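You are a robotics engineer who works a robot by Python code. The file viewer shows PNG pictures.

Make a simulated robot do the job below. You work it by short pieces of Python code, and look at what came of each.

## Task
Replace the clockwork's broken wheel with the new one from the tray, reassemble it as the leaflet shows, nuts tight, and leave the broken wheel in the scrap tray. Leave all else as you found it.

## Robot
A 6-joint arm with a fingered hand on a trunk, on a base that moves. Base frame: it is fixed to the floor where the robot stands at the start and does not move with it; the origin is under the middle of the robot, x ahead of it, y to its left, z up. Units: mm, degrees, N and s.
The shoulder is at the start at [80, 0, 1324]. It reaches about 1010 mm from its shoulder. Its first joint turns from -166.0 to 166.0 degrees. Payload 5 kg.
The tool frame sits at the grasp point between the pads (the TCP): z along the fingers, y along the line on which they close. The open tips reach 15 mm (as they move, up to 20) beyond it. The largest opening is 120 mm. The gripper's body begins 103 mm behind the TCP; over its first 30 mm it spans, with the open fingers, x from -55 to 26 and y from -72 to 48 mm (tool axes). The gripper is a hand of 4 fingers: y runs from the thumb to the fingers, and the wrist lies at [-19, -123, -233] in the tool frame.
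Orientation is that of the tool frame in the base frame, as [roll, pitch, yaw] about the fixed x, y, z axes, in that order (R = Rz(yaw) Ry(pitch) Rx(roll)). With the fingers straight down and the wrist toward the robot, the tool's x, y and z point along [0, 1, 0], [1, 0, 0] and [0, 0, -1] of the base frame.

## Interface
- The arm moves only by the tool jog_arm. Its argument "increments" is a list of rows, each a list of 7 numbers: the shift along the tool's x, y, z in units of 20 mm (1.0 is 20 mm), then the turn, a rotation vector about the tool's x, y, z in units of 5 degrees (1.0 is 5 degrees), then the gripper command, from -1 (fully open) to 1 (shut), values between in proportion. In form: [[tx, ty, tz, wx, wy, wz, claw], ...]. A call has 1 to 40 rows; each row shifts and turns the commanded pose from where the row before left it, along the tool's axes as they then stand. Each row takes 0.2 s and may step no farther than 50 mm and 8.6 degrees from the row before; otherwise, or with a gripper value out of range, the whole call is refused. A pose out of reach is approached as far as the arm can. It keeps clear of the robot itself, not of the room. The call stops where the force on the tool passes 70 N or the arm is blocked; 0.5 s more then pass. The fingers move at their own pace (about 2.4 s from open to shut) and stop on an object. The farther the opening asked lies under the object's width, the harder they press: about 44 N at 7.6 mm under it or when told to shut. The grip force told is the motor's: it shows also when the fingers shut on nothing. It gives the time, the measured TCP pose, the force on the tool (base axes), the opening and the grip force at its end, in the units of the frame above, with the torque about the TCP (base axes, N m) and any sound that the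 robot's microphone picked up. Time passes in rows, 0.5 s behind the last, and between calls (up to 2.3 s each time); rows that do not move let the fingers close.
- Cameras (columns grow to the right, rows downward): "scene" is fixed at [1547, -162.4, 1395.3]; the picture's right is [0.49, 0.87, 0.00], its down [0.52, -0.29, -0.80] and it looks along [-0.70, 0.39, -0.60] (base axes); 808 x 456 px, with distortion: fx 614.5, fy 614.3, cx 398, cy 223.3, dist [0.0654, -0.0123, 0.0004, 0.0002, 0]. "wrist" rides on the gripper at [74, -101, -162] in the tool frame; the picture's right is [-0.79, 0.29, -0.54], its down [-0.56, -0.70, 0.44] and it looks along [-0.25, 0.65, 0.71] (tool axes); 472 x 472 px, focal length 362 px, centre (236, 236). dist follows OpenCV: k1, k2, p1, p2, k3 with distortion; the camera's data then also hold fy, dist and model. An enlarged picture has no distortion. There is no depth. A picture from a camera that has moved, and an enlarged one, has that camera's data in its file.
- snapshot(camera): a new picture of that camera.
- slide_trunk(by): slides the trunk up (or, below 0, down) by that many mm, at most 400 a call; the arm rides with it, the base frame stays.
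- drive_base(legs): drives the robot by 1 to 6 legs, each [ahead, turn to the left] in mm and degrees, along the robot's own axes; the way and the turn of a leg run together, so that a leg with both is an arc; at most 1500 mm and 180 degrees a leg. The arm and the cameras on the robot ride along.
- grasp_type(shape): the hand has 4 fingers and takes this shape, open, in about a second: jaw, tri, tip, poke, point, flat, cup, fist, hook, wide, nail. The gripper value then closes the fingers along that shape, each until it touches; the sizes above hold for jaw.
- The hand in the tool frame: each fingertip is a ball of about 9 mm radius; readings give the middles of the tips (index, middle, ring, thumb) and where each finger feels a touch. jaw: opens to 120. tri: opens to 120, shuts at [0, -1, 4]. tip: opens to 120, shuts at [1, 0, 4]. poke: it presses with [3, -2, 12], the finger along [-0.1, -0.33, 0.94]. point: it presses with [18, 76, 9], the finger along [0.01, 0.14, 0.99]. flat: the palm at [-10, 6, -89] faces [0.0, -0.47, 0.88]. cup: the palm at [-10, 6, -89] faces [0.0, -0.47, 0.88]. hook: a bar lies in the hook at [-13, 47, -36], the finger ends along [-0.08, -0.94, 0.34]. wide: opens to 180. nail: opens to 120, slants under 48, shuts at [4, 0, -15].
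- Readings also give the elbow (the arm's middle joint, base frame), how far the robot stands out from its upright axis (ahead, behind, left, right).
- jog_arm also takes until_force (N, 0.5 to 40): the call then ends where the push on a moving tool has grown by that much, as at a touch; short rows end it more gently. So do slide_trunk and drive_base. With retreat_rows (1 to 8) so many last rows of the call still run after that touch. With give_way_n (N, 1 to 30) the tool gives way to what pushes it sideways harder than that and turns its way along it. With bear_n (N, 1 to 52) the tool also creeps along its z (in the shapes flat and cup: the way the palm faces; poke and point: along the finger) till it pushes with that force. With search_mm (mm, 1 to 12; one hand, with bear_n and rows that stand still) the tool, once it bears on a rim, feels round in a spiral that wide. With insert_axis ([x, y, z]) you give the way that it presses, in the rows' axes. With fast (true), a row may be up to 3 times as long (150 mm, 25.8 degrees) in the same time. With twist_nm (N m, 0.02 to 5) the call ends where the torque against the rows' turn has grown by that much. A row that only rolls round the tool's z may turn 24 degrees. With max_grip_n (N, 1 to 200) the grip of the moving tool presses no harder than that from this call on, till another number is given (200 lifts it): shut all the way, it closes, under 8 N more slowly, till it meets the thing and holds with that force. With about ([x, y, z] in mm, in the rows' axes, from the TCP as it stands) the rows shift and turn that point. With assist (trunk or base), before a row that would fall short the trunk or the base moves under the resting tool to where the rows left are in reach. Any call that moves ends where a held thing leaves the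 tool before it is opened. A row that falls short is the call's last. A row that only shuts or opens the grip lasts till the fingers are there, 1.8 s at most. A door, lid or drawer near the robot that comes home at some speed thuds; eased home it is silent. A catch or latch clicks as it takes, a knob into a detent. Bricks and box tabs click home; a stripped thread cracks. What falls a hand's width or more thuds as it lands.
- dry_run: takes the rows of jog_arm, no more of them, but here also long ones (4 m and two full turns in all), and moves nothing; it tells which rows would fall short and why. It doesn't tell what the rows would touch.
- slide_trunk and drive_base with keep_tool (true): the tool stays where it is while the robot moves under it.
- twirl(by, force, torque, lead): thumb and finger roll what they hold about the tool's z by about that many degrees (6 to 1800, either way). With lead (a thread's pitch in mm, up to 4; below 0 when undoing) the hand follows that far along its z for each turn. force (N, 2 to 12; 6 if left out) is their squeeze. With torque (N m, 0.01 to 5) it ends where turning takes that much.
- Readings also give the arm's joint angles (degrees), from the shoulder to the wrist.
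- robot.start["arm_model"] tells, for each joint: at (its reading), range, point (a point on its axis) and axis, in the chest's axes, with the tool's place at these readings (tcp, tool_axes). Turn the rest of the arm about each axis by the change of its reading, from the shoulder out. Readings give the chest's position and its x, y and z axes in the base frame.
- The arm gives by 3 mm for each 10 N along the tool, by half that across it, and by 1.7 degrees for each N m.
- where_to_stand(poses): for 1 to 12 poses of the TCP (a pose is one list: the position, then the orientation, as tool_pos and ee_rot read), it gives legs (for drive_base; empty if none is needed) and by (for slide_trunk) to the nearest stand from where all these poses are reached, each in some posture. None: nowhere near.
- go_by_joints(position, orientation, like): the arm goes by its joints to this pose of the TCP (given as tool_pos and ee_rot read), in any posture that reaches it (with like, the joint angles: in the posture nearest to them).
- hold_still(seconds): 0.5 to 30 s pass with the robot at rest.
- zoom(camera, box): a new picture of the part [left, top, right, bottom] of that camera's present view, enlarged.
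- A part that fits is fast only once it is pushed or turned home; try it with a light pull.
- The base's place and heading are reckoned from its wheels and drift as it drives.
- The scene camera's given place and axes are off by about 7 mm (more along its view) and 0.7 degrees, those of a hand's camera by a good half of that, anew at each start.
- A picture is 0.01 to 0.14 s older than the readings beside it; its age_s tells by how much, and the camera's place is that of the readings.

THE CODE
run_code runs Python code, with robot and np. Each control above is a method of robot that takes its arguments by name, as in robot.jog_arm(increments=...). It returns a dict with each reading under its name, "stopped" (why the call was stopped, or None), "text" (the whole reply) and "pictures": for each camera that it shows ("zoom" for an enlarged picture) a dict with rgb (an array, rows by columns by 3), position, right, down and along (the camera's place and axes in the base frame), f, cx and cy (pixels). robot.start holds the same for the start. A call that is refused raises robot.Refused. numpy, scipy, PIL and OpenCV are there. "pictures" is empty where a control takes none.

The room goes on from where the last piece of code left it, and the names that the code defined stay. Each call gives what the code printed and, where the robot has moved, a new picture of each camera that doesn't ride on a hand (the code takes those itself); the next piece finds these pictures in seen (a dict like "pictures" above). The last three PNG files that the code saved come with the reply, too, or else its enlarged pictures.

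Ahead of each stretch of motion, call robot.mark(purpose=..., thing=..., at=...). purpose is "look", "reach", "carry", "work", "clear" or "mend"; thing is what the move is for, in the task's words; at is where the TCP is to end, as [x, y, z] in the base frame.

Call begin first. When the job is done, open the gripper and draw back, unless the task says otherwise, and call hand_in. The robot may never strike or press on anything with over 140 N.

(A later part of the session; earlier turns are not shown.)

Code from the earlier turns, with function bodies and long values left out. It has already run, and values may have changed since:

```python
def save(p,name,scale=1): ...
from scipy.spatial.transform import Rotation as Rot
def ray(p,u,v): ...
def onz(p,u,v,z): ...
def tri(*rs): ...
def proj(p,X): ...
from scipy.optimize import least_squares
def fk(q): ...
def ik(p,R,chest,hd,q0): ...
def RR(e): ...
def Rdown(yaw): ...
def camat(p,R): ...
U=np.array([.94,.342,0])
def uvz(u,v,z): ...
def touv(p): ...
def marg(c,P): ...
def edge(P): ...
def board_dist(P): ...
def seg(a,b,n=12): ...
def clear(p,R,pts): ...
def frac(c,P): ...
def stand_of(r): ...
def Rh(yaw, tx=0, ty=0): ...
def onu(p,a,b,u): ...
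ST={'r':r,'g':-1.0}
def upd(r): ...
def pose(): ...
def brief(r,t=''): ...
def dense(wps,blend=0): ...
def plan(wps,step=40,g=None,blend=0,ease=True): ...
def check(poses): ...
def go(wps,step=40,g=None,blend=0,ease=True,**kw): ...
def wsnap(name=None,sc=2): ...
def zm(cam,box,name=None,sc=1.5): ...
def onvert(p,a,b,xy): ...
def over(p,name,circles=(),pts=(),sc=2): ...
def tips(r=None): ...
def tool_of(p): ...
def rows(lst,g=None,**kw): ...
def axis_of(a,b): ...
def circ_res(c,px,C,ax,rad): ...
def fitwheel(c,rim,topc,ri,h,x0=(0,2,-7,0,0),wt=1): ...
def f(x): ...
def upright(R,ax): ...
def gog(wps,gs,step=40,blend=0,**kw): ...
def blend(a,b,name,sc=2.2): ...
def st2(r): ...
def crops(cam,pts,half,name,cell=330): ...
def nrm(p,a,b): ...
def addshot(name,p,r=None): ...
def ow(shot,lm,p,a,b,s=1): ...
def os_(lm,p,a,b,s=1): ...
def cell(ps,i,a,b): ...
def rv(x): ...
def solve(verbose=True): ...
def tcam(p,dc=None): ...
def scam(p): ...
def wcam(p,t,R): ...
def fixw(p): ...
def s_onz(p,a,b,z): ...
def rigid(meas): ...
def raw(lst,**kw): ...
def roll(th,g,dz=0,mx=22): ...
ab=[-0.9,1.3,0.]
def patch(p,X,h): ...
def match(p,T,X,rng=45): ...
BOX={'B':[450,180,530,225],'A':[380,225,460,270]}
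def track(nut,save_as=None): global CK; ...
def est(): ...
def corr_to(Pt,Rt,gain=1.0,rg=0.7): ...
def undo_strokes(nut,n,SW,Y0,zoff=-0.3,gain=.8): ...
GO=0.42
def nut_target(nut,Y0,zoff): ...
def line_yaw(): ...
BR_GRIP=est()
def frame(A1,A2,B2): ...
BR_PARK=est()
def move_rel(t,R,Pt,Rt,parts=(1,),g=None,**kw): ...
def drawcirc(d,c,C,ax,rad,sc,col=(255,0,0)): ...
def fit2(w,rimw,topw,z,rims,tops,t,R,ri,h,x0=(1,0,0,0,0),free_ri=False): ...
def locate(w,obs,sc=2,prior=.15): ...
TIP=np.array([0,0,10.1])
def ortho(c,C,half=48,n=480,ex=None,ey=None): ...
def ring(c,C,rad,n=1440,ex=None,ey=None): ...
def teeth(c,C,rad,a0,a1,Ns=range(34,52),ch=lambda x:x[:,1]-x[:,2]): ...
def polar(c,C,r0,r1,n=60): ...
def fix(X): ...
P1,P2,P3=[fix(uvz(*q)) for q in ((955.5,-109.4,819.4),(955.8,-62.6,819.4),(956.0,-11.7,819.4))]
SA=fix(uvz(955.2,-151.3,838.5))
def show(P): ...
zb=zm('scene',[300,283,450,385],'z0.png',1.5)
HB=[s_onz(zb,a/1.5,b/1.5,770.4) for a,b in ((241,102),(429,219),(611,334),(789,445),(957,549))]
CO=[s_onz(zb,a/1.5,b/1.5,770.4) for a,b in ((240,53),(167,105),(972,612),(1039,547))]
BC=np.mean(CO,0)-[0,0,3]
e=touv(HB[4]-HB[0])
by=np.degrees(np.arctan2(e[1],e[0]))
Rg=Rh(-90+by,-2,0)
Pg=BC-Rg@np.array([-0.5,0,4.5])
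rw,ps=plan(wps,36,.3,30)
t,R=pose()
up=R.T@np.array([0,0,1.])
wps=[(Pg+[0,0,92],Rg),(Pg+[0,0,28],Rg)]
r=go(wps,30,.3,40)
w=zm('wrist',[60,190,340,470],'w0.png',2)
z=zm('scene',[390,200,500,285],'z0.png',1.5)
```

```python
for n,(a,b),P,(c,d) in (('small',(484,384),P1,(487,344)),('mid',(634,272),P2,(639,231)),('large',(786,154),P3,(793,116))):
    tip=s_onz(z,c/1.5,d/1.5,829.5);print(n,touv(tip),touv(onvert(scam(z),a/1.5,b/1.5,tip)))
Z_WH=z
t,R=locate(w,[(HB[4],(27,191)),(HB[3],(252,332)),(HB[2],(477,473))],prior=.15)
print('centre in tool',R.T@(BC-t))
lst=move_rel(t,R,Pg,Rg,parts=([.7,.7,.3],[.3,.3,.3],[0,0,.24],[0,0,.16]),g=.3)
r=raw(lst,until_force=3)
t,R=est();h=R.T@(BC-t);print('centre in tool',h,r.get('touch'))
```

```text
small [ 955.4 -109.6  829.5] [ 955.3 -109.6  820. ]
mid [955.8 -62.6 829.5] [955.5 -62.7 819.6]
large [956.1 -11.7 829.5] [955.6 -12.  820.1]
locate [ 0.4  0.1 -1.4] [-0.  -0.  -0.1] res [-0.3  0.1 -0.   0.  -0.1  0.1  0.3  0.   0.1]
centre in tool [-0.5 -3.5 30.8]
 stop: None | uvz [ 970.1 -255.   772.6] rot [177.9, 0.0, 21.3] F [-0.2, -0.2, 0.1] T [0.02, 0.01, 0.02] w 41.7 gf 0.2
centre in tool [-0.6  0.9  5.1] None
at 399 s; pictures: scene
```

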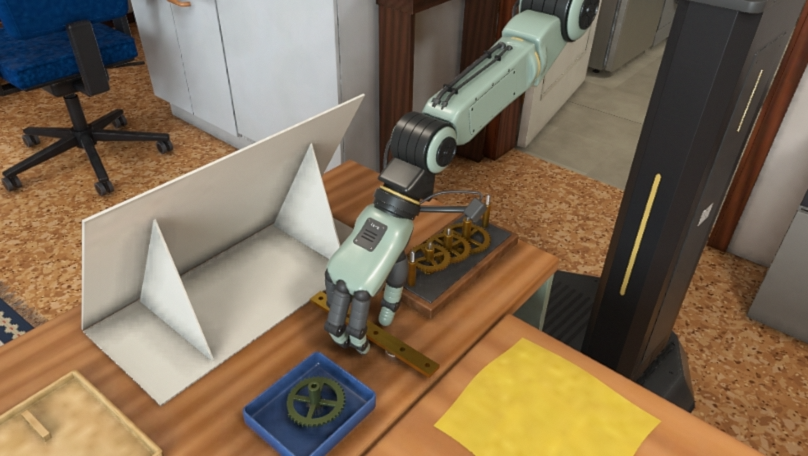

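```python
r=raw([(0,0,0,0,0,0,1),(0,0,0,0,0,0,1),(0,0,0,0,0,0,1)],max_grip_n=16)
print(r.get('touch'),r['fingertips'],r.get('mean force'))
w=zm('wrist',[20,170,320,470],'w0.png',2);z=zm('scene',[300,283,450,385],'z0.png',1.5)
```

```text
stop: None | uvz [ 970.3 -254.8  772.4] rot [177.9, 0.0, 21.3] F [1.5, -0.2, -1.5] T [-0.02, -0.02, 0.01] w 17.0 gf 16.1
[[11.2, 9.0, 5.0], [-11.9, 9.8, 3.7], None, [0.1, -12.8, 2.9]] [[10.7, 15.9, 5.2], [-12.3, 16.3, 3.4], [-32.8, -7.6, -74.5], [0.4, -20.0, 3.2]] [0.36, -0.23, 0.05]
at 401 s; pictures: scene, w0.png, z0.png
```

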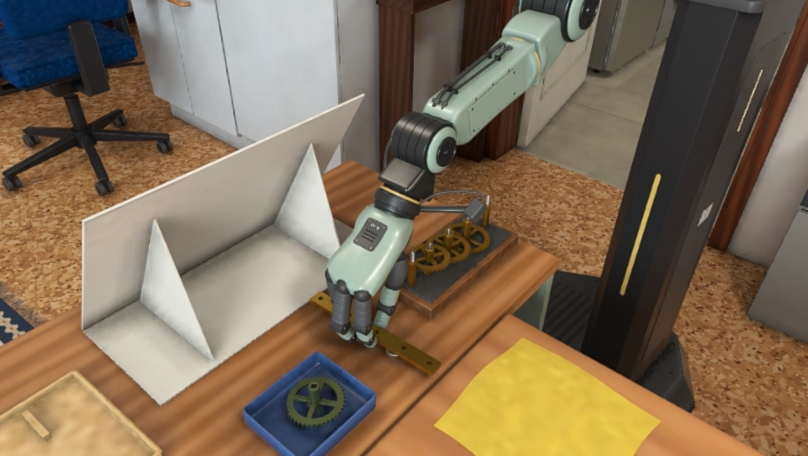

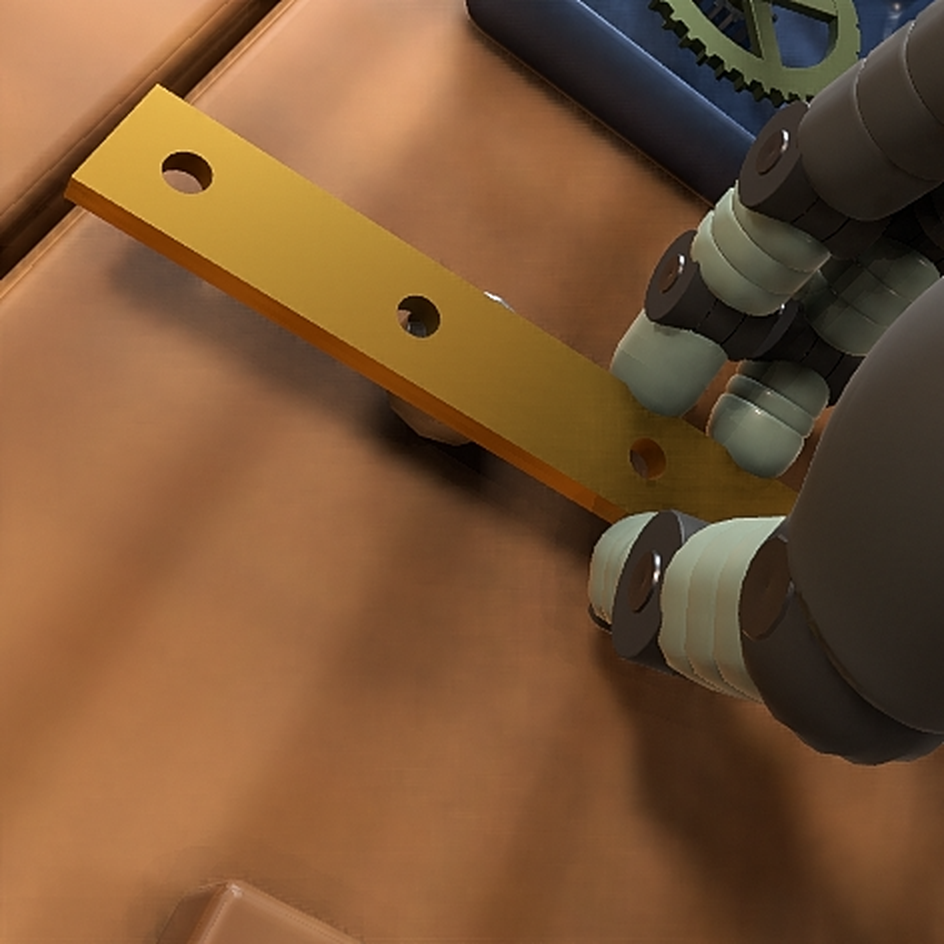

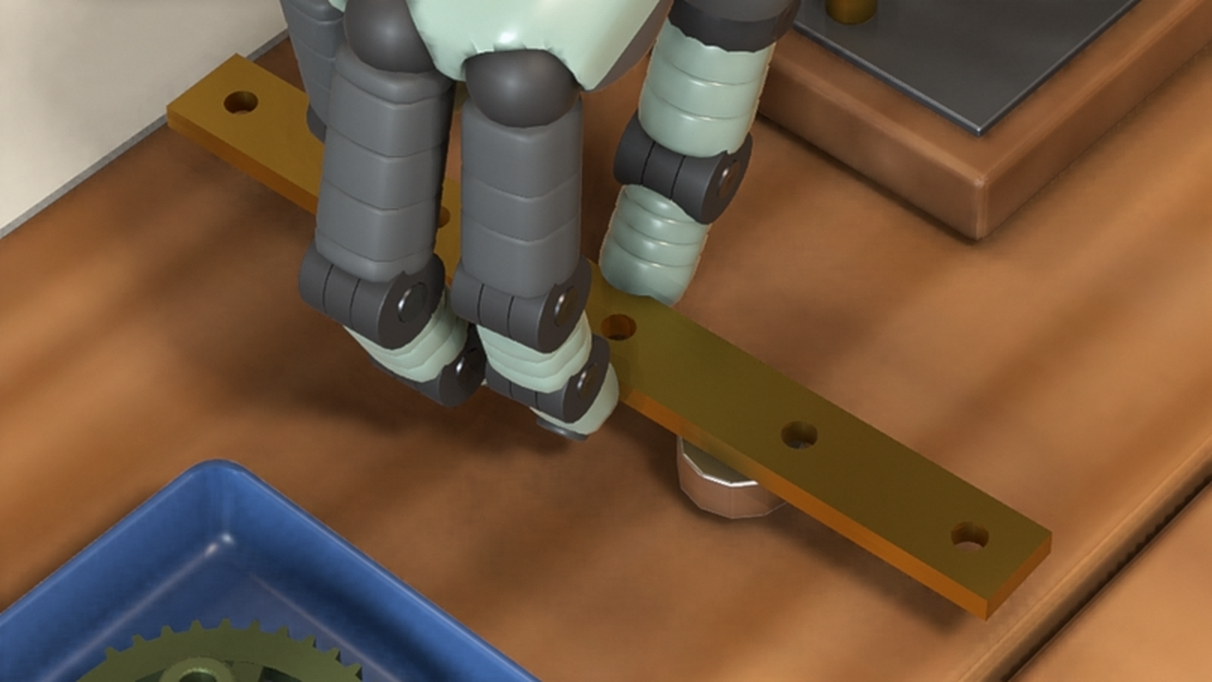

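```python
SB=fix(uvz(956.3,44.0,838.5));CC=(SA+SB)/2
Rb=Rh(-180.3-1.0,-2,0)
Pb=np.r_[CC[:2],828.1]-Rb@np.array([-.8,-1.3,0])
robot.mark(purpose='carry',thing='bridge',at=[float(x) for x in Pb])
t0,R0=pose()
wps=[(t0+[0,0,98],R0),(Pb+[0,0,44],Rb),(Pb+[0,0,33],Rb)]
rw,ps=plan(wps,28,1,30);check(ps);print([np.round(touv(p)) for p,_ in ps]);dr=robot.dry_run(increments=rw)['text'];print(dr)
if dr.startswith('every'):
    r=go(wps,28,1,30);print(r.get('touch'))
w=zm('wrist',[20,170,320,470],'w0.png',2);z=zm('scene',[375,170,525,275],'z0.png',1.5)
```

```text
err,clear,elbow,wrist [(0, 83, 52, -42), (0, 84, 59, -47), (0, 86, 65, -52), (0, 83, 71, -57), (0, 81, 75, -60), (0, 81, 79, -63), (0, 80, 81, -66), (0, 80, 83, -70), (0, 80, 85, -75), (0, 80, 86, -80), (0, 80, 86, -85), (0, 81, 87, -90), (0, 81, 86, -95), (0, 83, 86, -100), (0, 86, 86, -105), (0, 91, 85, -109), (0, 95, 84, -109)]
[array([ 970., -255.,  786.]), array([ 970., -255.,  814.]), array([ 970., -255.,  842.]), array([ 970., -249.,  867.]), array([ 969., -234.,  871.]), array([ 967., -218.,  871.]), array([ 966., -202.,  871.]), array([ 965., -186.,  871.]), array([ 964., -170.,  871.]), array([ 962., -153.,  871.]), array([ 961., -137.,  871.]), array([ 960., -121.,  872.]), array([ 958., -105.,  872.]), array([957., -88., 872.]), array([956., -72., 872.]), array([955., -57., 870.]), array([954., -54., 861.])]
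every row is in reach
fingertips at the last pose, as now bent (base frame): [[903.0, 259.0, 858.0], [896.0, 281.0, 859.0], [914.0, 309.0, 938.0], [934.0, 281.0, 858.0]]
 stop: None | uvz [953.1 -55.1 861.8] rot [178.0, 0.2, -71.4] F [0.3, 0.3, -2.8] T [0.0, 0.04, 0.0] w 16.9 gf 15.8
[[10.4, 9.5, 5.1], [-11.5, 9.7, 4.4], None, [0.7, -12.8, 3.1]]
at 405 s; pictures: scene, w0.png, z0.png
```

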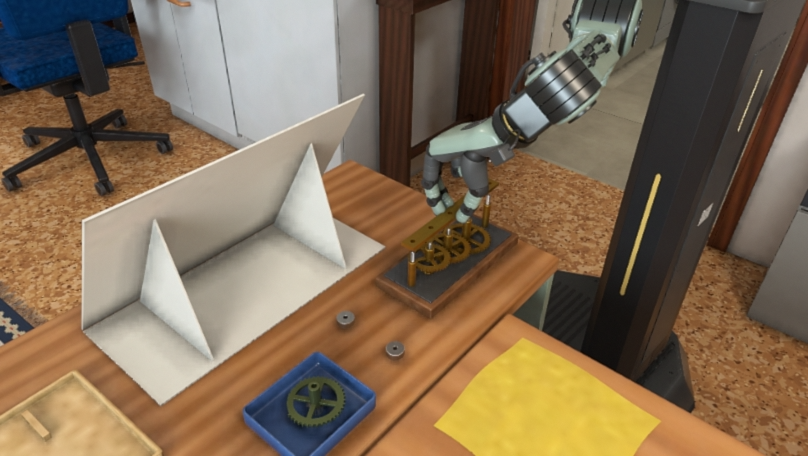

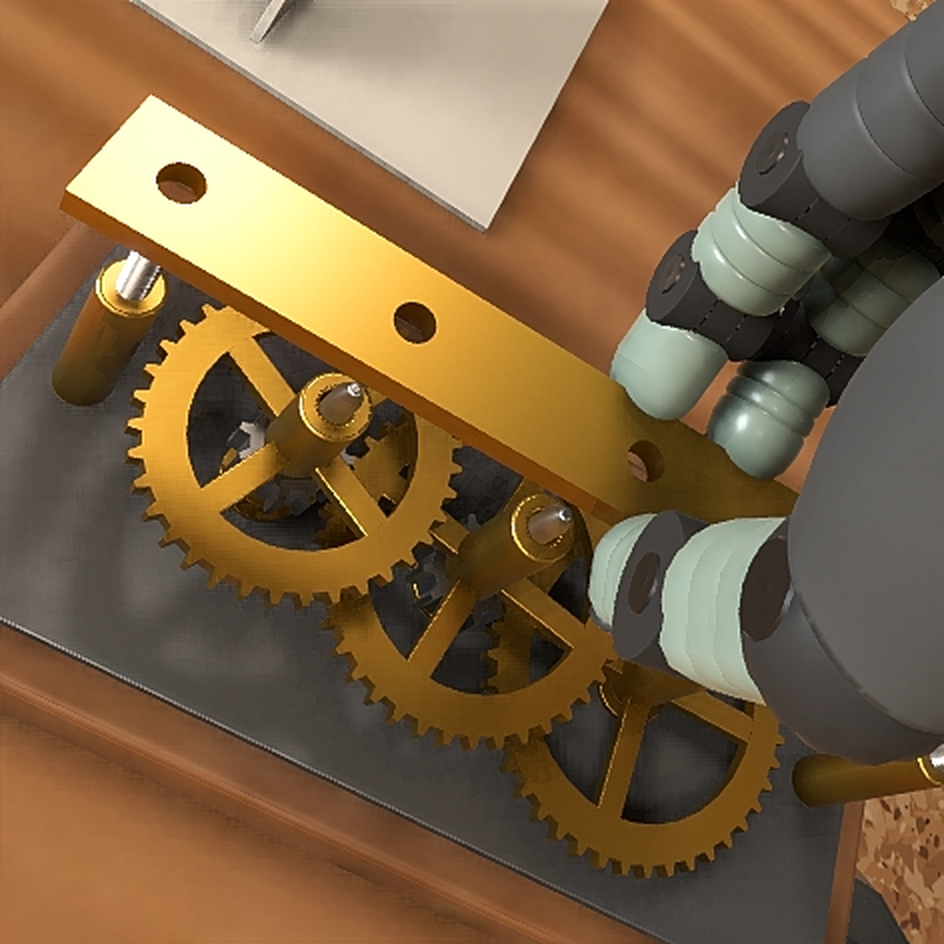

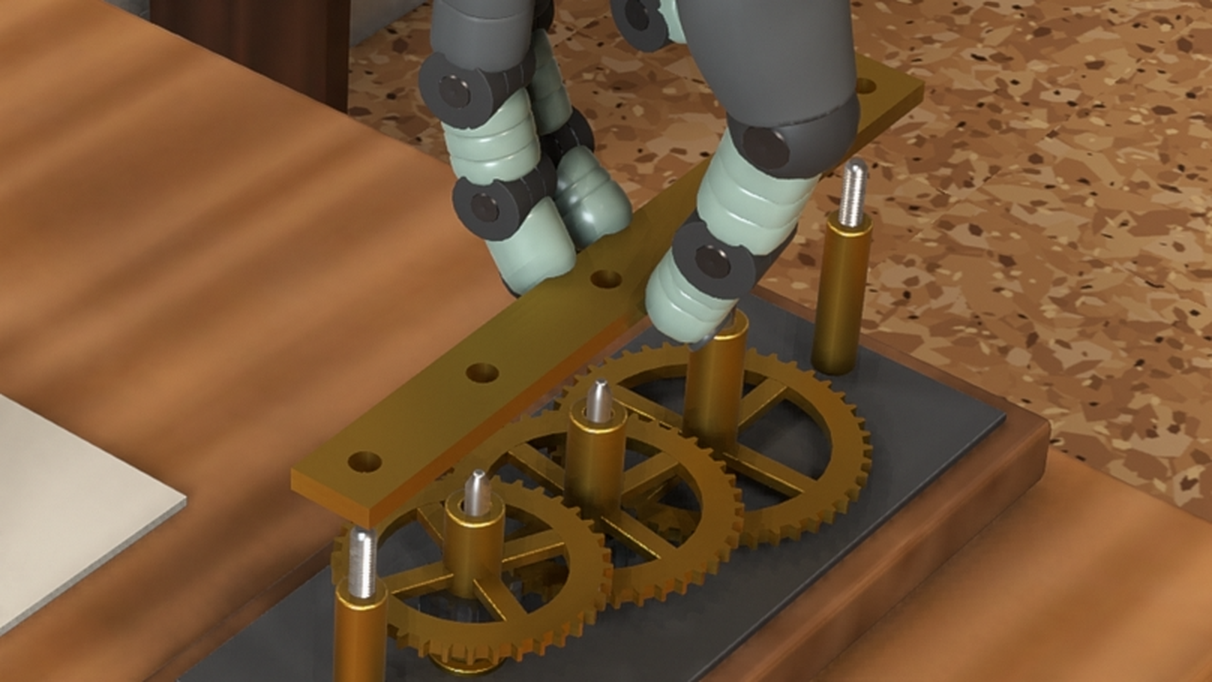

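```python
for n,(a,b,h) in dict(p1=(479,473,829.5),p2=(601,384,829.5),sB=(856,166,838.5)).items(): print(n,touv(s_onz(z,a/1.5,b/1.5,h)))
wb=zm('wrist',[292,330,412,450],'w1.png',2)
t,R=locate(w,[(P1+TIP,(354,389)),(P2+TIP,(563,514))],prior=.1)
XH=np.array([0,41.85,88.8,139.8,195.4])-97.7
def BP(n):
    return {'A':(XH[0],0,0),'h1':(XH[1],0,0),'h2':(XH[2],0,0),'h3':(XH[3],0,0),'B':(XH[4],0,0),
      'A+':(-109.7,-11,0),'A-':(-109.7,11,0),'B+':(109.7,-11,0),'B-':(109.7,11,0),'A+b':(-109.7,-11,-6),'A-b':(-109.7,11,-6),'B+b':(109.7,-11,-6)}[n]
ex=(SB-SA)/np.linalg.norm(SB-SA);RB0=np.array([ex,np.cross([0,0,1],ex),[0,0,1]]).T   # x A->B, y toward -u, z up
def fitbr(obs):
    def f(x):
        Rr=RB0@Rot.from_rotvec(np.radians(x[3:])).as_matrix();C=CC+RB0@x[:3];o=[]
        for c,n,a,b in obs:
            oo,d=ray(c,a,b);o+=list(np.cross(C+Rr@np.array(BP(n))-oo,d))
        return o
    s=least_squares(f,np.array([0,0,20,0,0,0.]));x=s.x
    Rr=RB0@Rot.from_rotvec(np.radians(x[3:])).as_matrix();C=CC+RB0@x[:3]
    print('off',np.round(x,2),'res',np.round(np.linalg.norm(s.fun.reshape(-1,3),axis=1),1))
    print(' A hole bottom',touv(C+Rr@[XH[0],0,-6]),'stud',touv(SA),'\n B hole bottom',touv(C+Rr@[XH[4],0,-6]),'stud',touv(SB))
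    return C,Rr
cw=wcam(w,t,R);cs=scam(z)
obs=[(cw,n,a/2,b/2) for n,a,b in (('A',182,183),('h1',415,322),('h2',644,461),('A-',152,94),('A+',65,189))]+[(cs,n,a/1.5,b/1.5) for n,a,b in (('A',365,461),('h1',482,372),('h2',606,279),('A-',291,468),('A+',371,506),('B+',924,81),('B',862,86))]
C,Rr=fitbr(obs)
```

```text
p1 [ 955.5 -109.2  829.5]
p2 [956.3 -63.2 829.5]
sB [956.8  43.1 838.5]
locate [0.3 0.8 0.2] [ 0. -0. -0.] res [-0.1 -0.  -0.   0.1  0.   0. ]
off [-0.7  0.5 21.4 -1.6 -0.9  0.3] res [0.1 0.2 0.2 0.4 0.1 0.2 0.1 0.1 0.2 0.4 0.2 0.3]
 A hole bottom [ 955.5 -151.9  852.3] stud [ 955.2 -151.3  838.5] 
 B hole bottom [955.4  43.5 855.5] stud [956.3  44.  838.5]
at 405 s; pictures: w1.png
```

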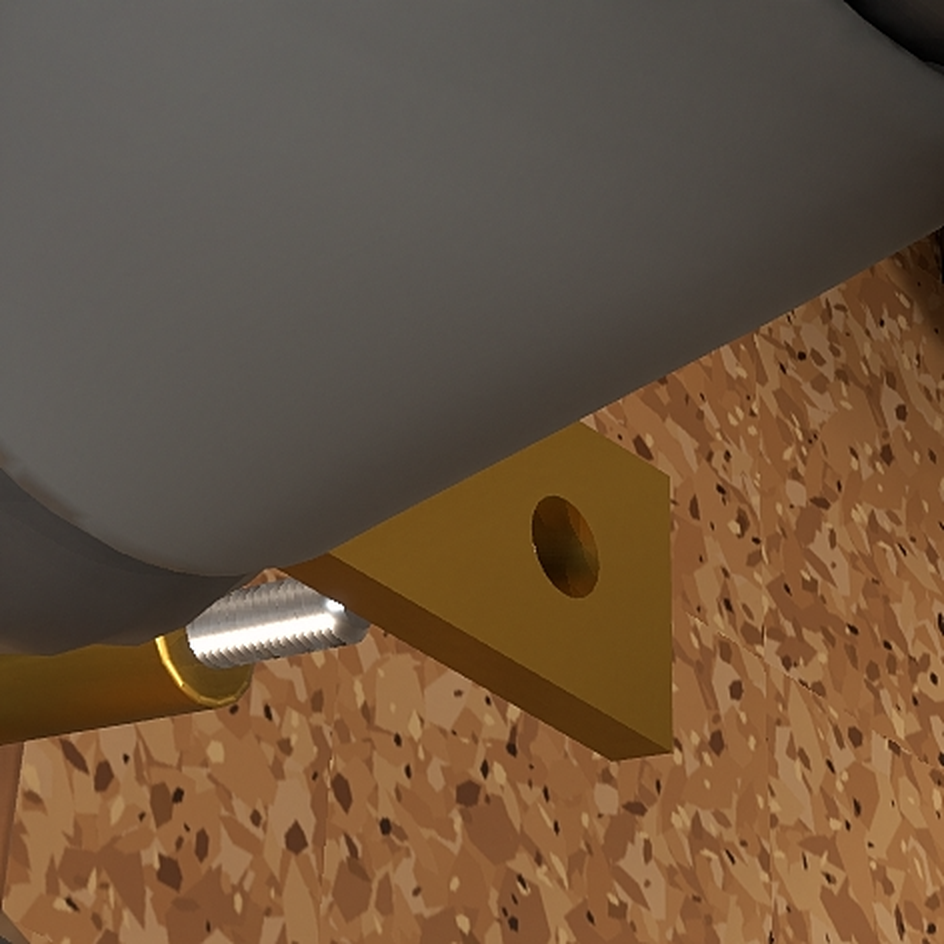

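```python
cb=wcam(wb,t,R)
obs2=obs+[(cb,n,a/2,b/2) for n,a,b in (('B',565,547),('B+',672,752),('B-',669,476))]
C,Rr=fitbr(obs2);print('stud B in wrist',proj(cb,SB)*2)
BRt=(R.T@(C-t),R.T@Rr)         # bridge in the tool frame
def br_target(ztop):
    Rt=RB0@BRt[1].T;return np.r_[CC[:2],ztop]-Rt@BRt[0],Rt
Pt,Rt=br_target(838.5+6-6)
print(touv(t),touv(Pt),np.degrees(Rot.from_matrix(R.T@Rt).as_rotvec()))
lst=move_rel(t,R,Pt-0.3*U,Rt,parts=([.7,.7,.15],[.3,.3,.17],[0,0,.16],[0,0,.12],[0,0,.1],[0,0,.08],[0,0,.1],[0,0,.12]),g=1)
check([(Pt,Rt)])
r=raw(lst,until_force=3);print(r.get('touch'),r.get('sound'))
w=zm('wrist',[20,170,320,470],'w0.png',2);z=zm('scene',[375,178,525,283],'z0.png',1.5);wb=zm('wrist',[292,330,412,450],'w1.png',2)
```

```text
off [-0.7  0.4 21.6 -0.9 -1.1  0.3] res [0.1 0.2 0.2 0.3 0.1 0.1 0.1 0.2 0.3 0.5 0.4 0.2 0.3 0.1 0.3]
 A hole bottom [ 955.4 -151.9  852.3] stud [ 955.2 -151.3  838.5] 
 B hole bottom [955.5  43.5 855.9] stud [956.3  44.  838.5]
stud B in wrist [346.8 602.4]
[953.7 -55.4 862.5] [954.2 -54.7 840.9] [-0.9  1.1  0.3]
err,clear,elbow,wrist [(0, 104, 81, -106)]
 stop: stopped in row 7: the force on the tool changed by as much as was asked; the commanded pose now lies on the row's line, as far along as the tool got | uvz [954.6 -54.6 847.2] rot [177.0, -0.7, -71.9] F [0.2, 0.5, -2.1] T [0.03, -0.02, 0.0] w 15.6 gf 15.8
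[[9.1, 9.2, 5.5], [-11.2, 9.2, 5.2], None, [0.3, -13.3, 4.9]] None
at 407 s; pictures: scene, w0.png, z0.png, w1.png
```

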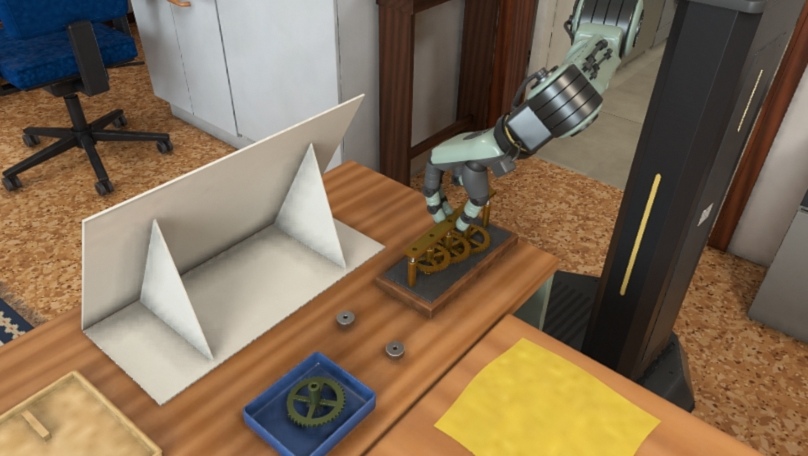

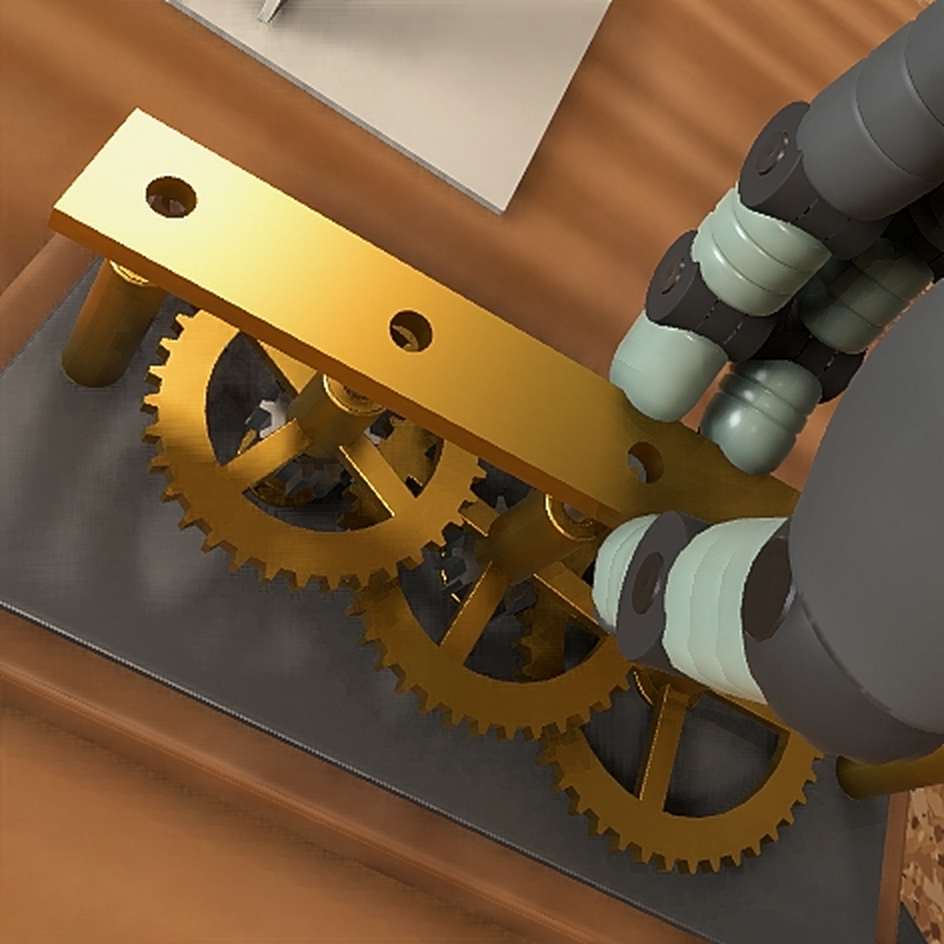

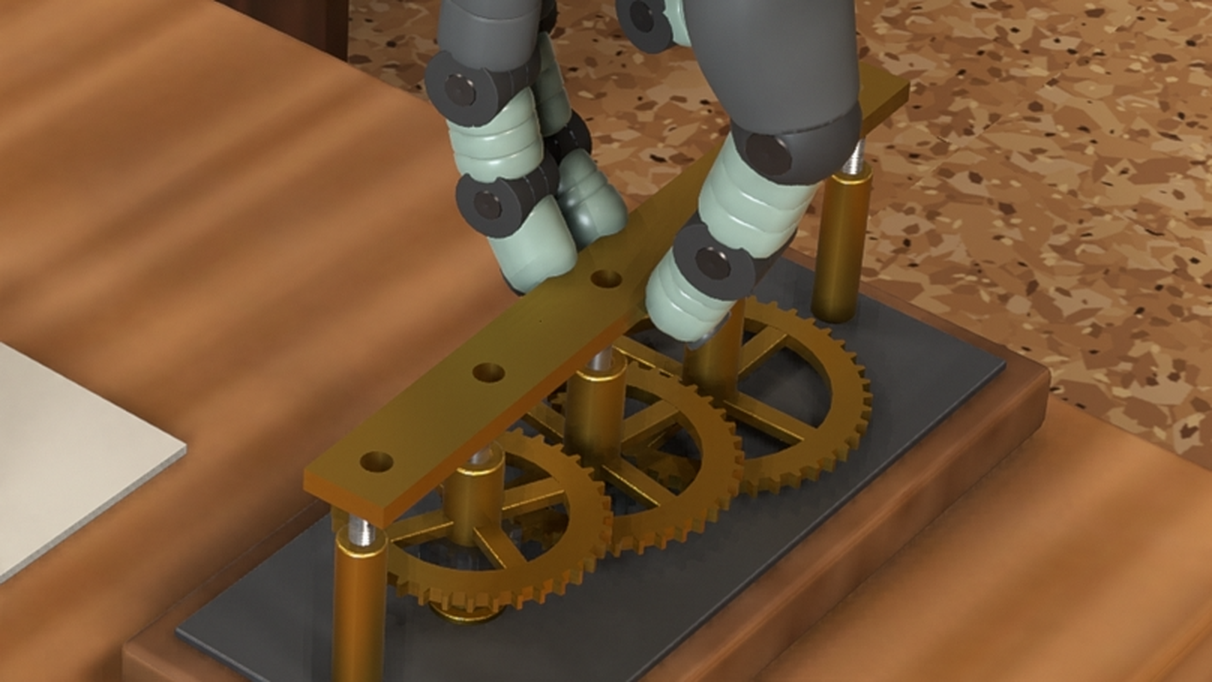

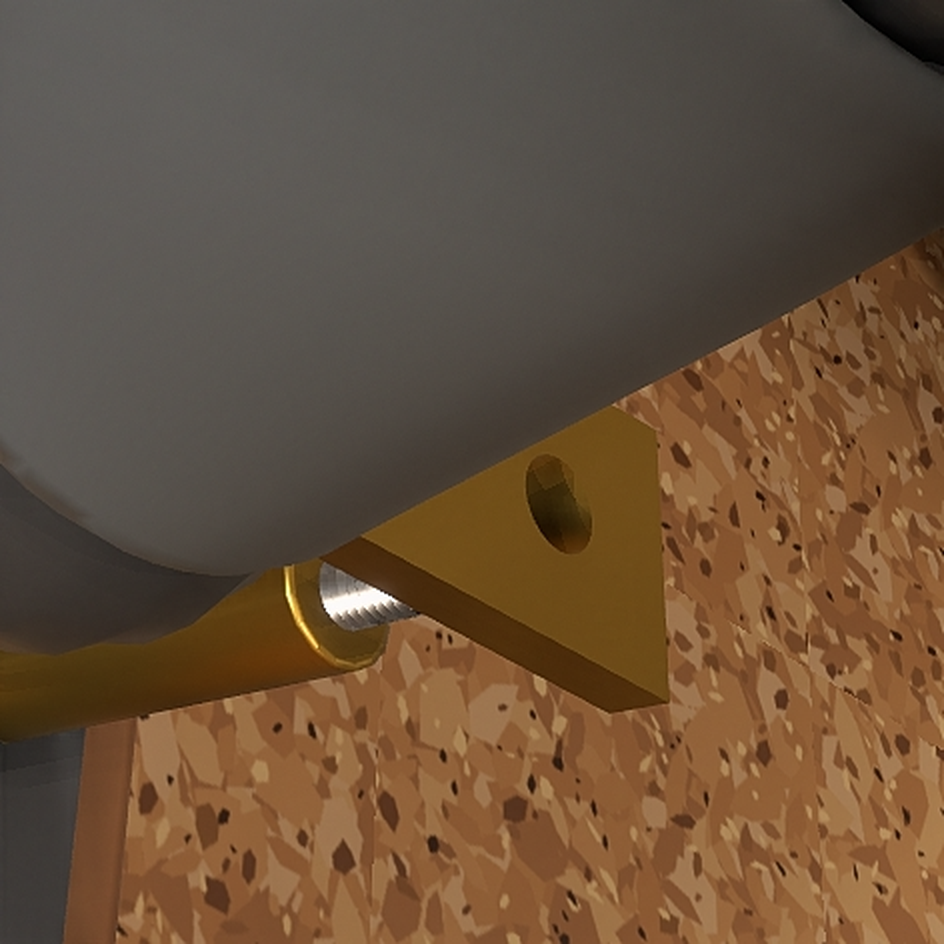

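```python
def fitbr2(obsw,obss,refs=()):
    t,R=est()
    def f(x):
        Rr=RB0@Rot.from_rotvec(np.radians(x[3:6])).as_matrix();C=CC+RB0@x[:3];o=[]
        Rn=R@Rot.from_rotvec(np.radians(x[9:12])).as_matrix();tn=t+x[6:9]
        for p,n,a,b in obsw:
            oo,d=ray(wcam(p,tn,Rn),a/2,b/2);X=C+Rr@np.array(BP(n)) if isinstance(n,str) else n;o+=list(np.cross(X-oo,d))
        for p,n,a,b in obss:
            oo,d=ray(scam(p),a/1.5,b/1.5);o+=list(np.cross(C+Rr@np.array(BP(n))-oo,d))
        return np.r_[o,x[6:9]*.25,x[9:12]*2]
    s=least_squares(f,np.r_[0,0,10,np.zeros(9)]);x=s.x
    Rr=RB0@Rot.from_rotvec(np.radians(x[3:6])).as_matrix();C=CC+RB0@x[:3]
    print('off',np.round(x,2),'res',np.round(np.linalg.norm(s.fun[:-6].reshape(-1,3),axis=1),1))
    print(' A hole bottom',touv(C+Rr@[XH[0],0,-6]),'stud',touv(SA),'\n B hole bottom',touv(C+Rr@[XH[4],0,-6]),'stud',touv(SB))
    return C,Rr,t+x[6:9],R@Rot.from_rotvec(np.radians(x[9:12])).as_matrix()
ow_=[(w,n,a,b) for n,a,b in (('A',171,196),('h1',410,331),('h2',645,463),('A-',137,107),('A+',52,208))]+[(wb,n,a,b) for n,a,b in (('B',559,503),('B+',668,701),('B-',656,432))]
os2=[(z,n,a,b) for n,a,b in (('A',377,461),('h1',488,372),('h2',606,278),('A-',304,469),('A+',384,508),('B+',910,80))]
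C,Rr,t,R=fitbr2(ow_,os2)
print('pillars',touv(s_onz(z,362/1.5,541/1.5,820.6)),touv(s_onz(z,852/1.5,173/1.5,820.6)))
print(ST['r']['text'])
```

```text
off [-0.2 -0.2  6.5 -0.6 -0.   2.  -0.2  0.2  0.3  0.  -0.1 -0.2] res [0.2 0.  0.1 0.3 0.2 0.1 0.2 0.2 0.1 0.1 0.1 0.3 0.1 0.2]
 A hole bottom [ 958.9 -151.6  839. ] stud [ 955.2 -151.3  838.5] 
 B hole bottom [953.1  43.8 839. ] stud [956.3  44.  838.5]
pillars [ 955.9 -151.9  820.6] [957.7  43.4 820.6]
time: 406.6
tool_pos: [915.5, 275.0, 847.2]
ee_rot: [177.0, -0.7, -71.9]
wrist_force: [0.2, 0.5, -2.1]
ft_torque: [0.03, -0.02, 0.0]
width: 15.6
finger_force: 15.8
shape: tri
fingertips: [[11.5, 15.1, 4.9], [-10.7, 16.9, 5.2], [-32.8, -5.2, -77.1], [-1.6, -19.9, 3.3]]
touch: [[9.1, 9.2, 5.5], [-11.2, 9.2, 5.2], -, [0.3, -13.3, 4.9]]
joint angles: [-110.6, 16.1, 0.0, 82.2, -40.0, -107.7, 99.2]
elbow: [831.2, 610.9, 1064.0]
joints allow a turn about the tool's z of: [10.0, -210.0]
trunk travel left (down, up): [-722.0, 118.0]
robot x, y, heading: [821.8, 755.9, -164.1]
stands out: [296.0, 296.0, 572.0, 338.0]
chest position: [820.5, 756.0, 1442.9]
chest axes: [[-0.9617, -0.2741, 0.0], [0.2741, -0.9617, -0.0002], [0.0001, -0.0002, 1.0]]
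stopped in row 7: the force on the tool changed by as much as was asked; the commanded pose now lies on the row's line, as far along as the tool got
at 407 s; pictures: none, as the robot has not moved
```

```python
robot.mark(purpose='carry',thing='bridge',at=[float(x) for x in Pb])
BRt=(R.T@(C-t),R.T@Rr)
Pt,Rt=br_target(838.5+6+1.3)
lst=move_rel(t,R,Pt,Rt,parts=(1,),g=1);print(np.round(lst,2))
a=np.array(lst[0]);h=a.copy();h[:6]/=2
r=raw([tuple(h),tuple(h)]);print(r.get('touch'),r['fingertips'])
w=zm('wrist',[20,170,320,470],'w0.png',2);z=zm('scene',[375,178,525,283],'z0.png',1.5);wb=zm('wrist',[292,330,412,450],'w1.png',2)
```

```text
[[-0.3  0.3 -0.8 -0.6 -0.1  2.   1. ]]
 stop: None | uvz [954.8 -54.1 847. ] rot [176.6, -0.9, -73.6] F [0.5, -0.7, -1.9] T [-0.03, 0.03, -0.01] w 15.9 gf 16.4
[[11.1, 8.6, 5.4], [-11.4, 9.9, 5.1], None, [-0.3, -13.0, 3.9]] [[11.5, 15.1, 4.9], [-10.7, 16.2, 5.1], [-32.8, -5.2, -77.1], [0.1, -19.7, 2.5]]
at 407 s; pictures: scene, w0.png, z0.png, w1.png
```

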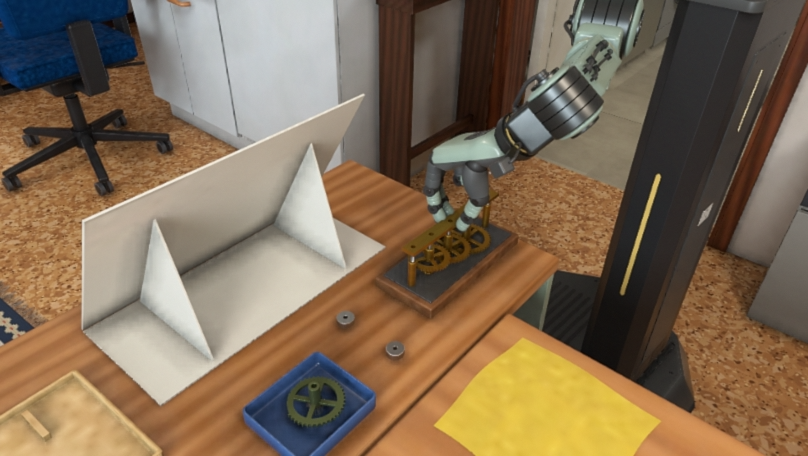

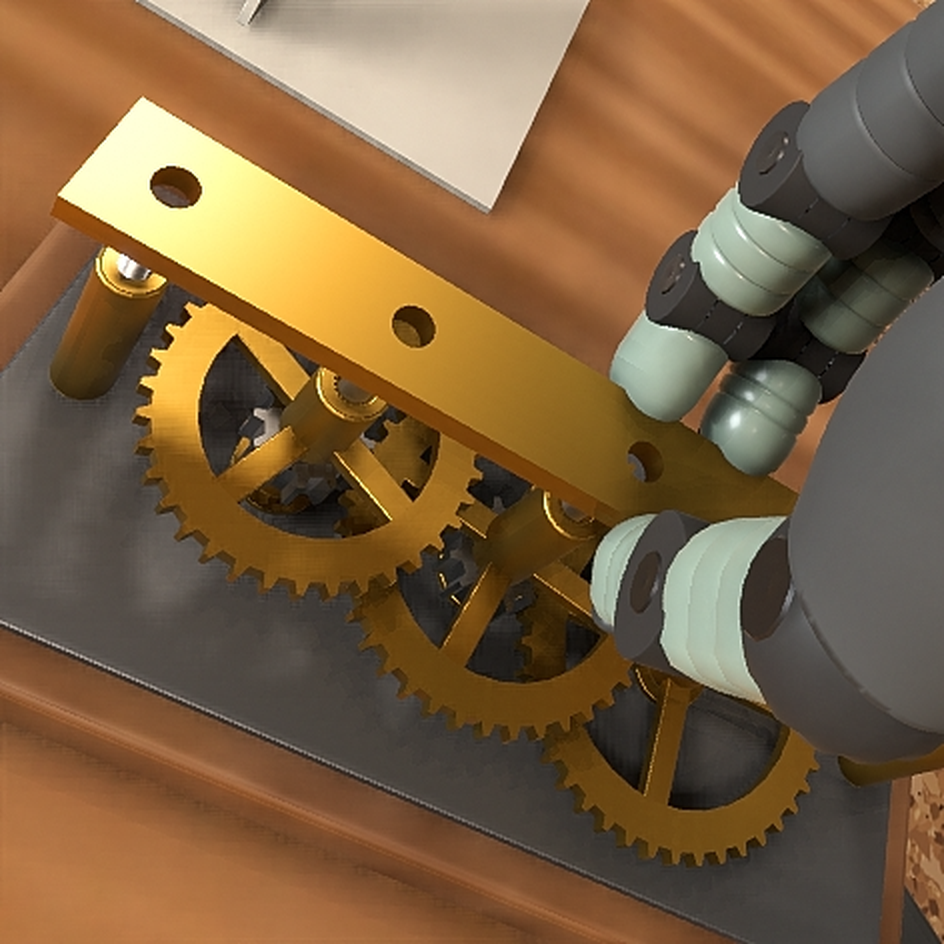

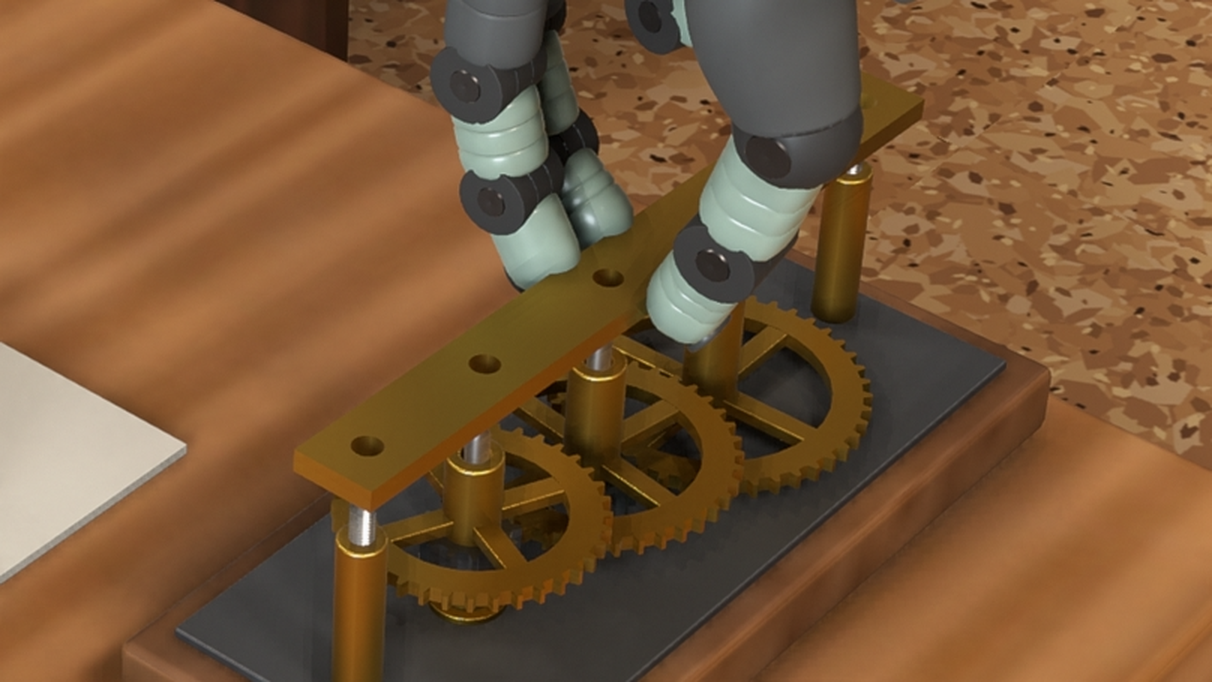

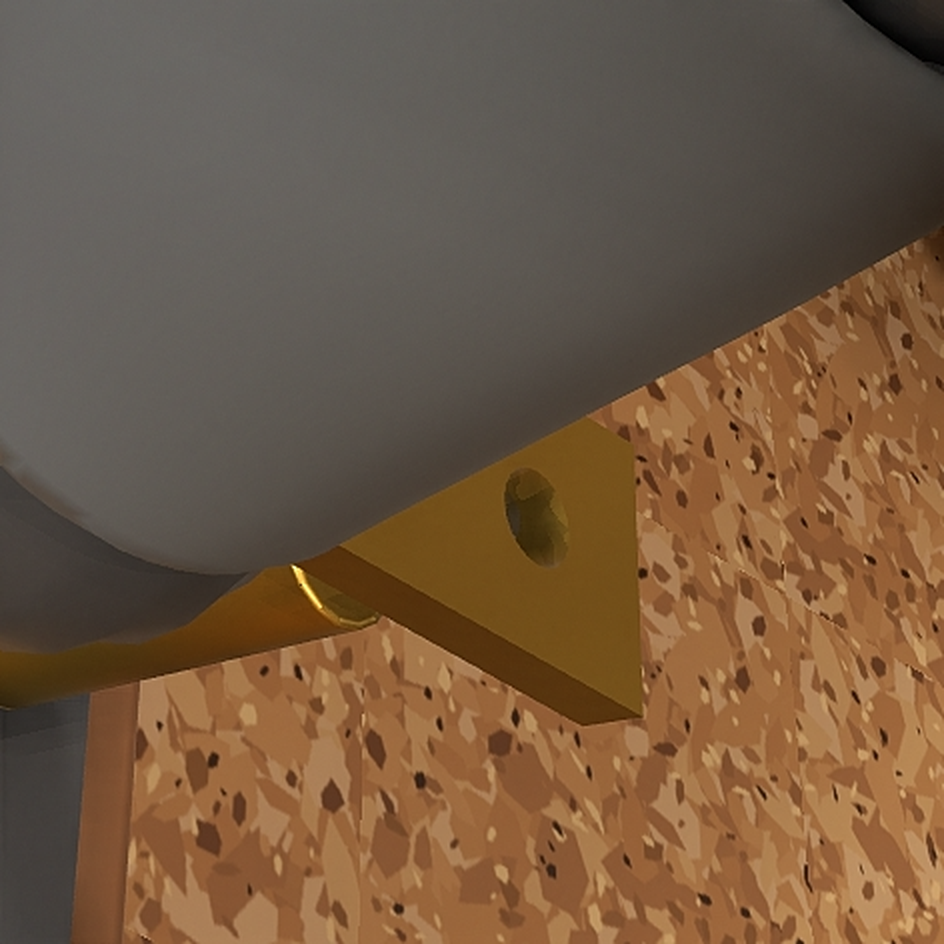

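```python
ow_=[(w,n,a,b) for n,a,b in (('A',176,187),('h1',413,326),('h2',644,462),('A-',142,96),('A+',58,196))]+[(wb,n,a,b) for n,a,b in (('B',537,517),('B+',642,716),('B-',633,445))]
os2=[(z,n,a,b) for n,a,b in (('A',367,446),('h1',485,364),('h2',608,277),('A-',295,451),('A+',372,490),('B+',924,98))]
C,Rr,t,R=fitbr2(ow_,os2)
```

```text
off [ 0.3 -0.7  6.2 -0.6  1.6 -0.1  0.2  1.2  0.1  0.  -0.  -0.2] res [0.1 0.1 0.3 0.3 0.2 0.1 0.2 0.2 0.1 0.1 0.2 0.4 0.3 0.1]
 A hole bottom [ 955.8 -151.2  841.4] stud [ 955.2 -151.3  838.5] 
 B hole bottom [957.3  44.2 836. ] stud [956.3  44.  838.5]
at 407 s; pictures: none, as the robot has not moved
```

```python
BRt=(R.T@(C-t),R.T@Rr)
Pt,Rt=br_target(826.6-2.0)
lst=move_rel(t,R,Pt,Rt,parts=([.6,.6,.08],[.4,.4,.12],[0,0,.14],[0,0,.14],[0,0,.12],[0,0,.1],[0,0,.08],[0,0,.06],[0,0,.06],[0,0,.05],[0,0,.05]),g=1);print(np.round(lst[:2],2))
r=raw(lst,until_force=4);print(r.get('touch'),r.get('sound'))
w=zm('wrist',[20,170,320,470],'w0.png',2);z=zm('scene',[375,183,525,288],'z0.png',1.5);wb=zm('wrist',[292,330,412,450],'w1.png',2)
```

```text
[[ 0.2  0.3  1.6 -0.7 -1.5 -0.2  1. ]
 [ 0.2  0.1  2.4  0.   0.   0.   1. ]]
 stop: None | uvz [954.2 -54.2 829.7] rot [175.9, 0.5, -73.7] F [-1.0, -1.0, 0.5] T [0.03, -0.01, 0.06] w 16.0 gf 15.6
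[[10.3, 8.9, 5.4], [-10.8, 10.0, 4.6], None, [0.7, -13.3, 4.8]] None
at 410 s; pictures: scene, w0.png, z0.png, w1.png
```

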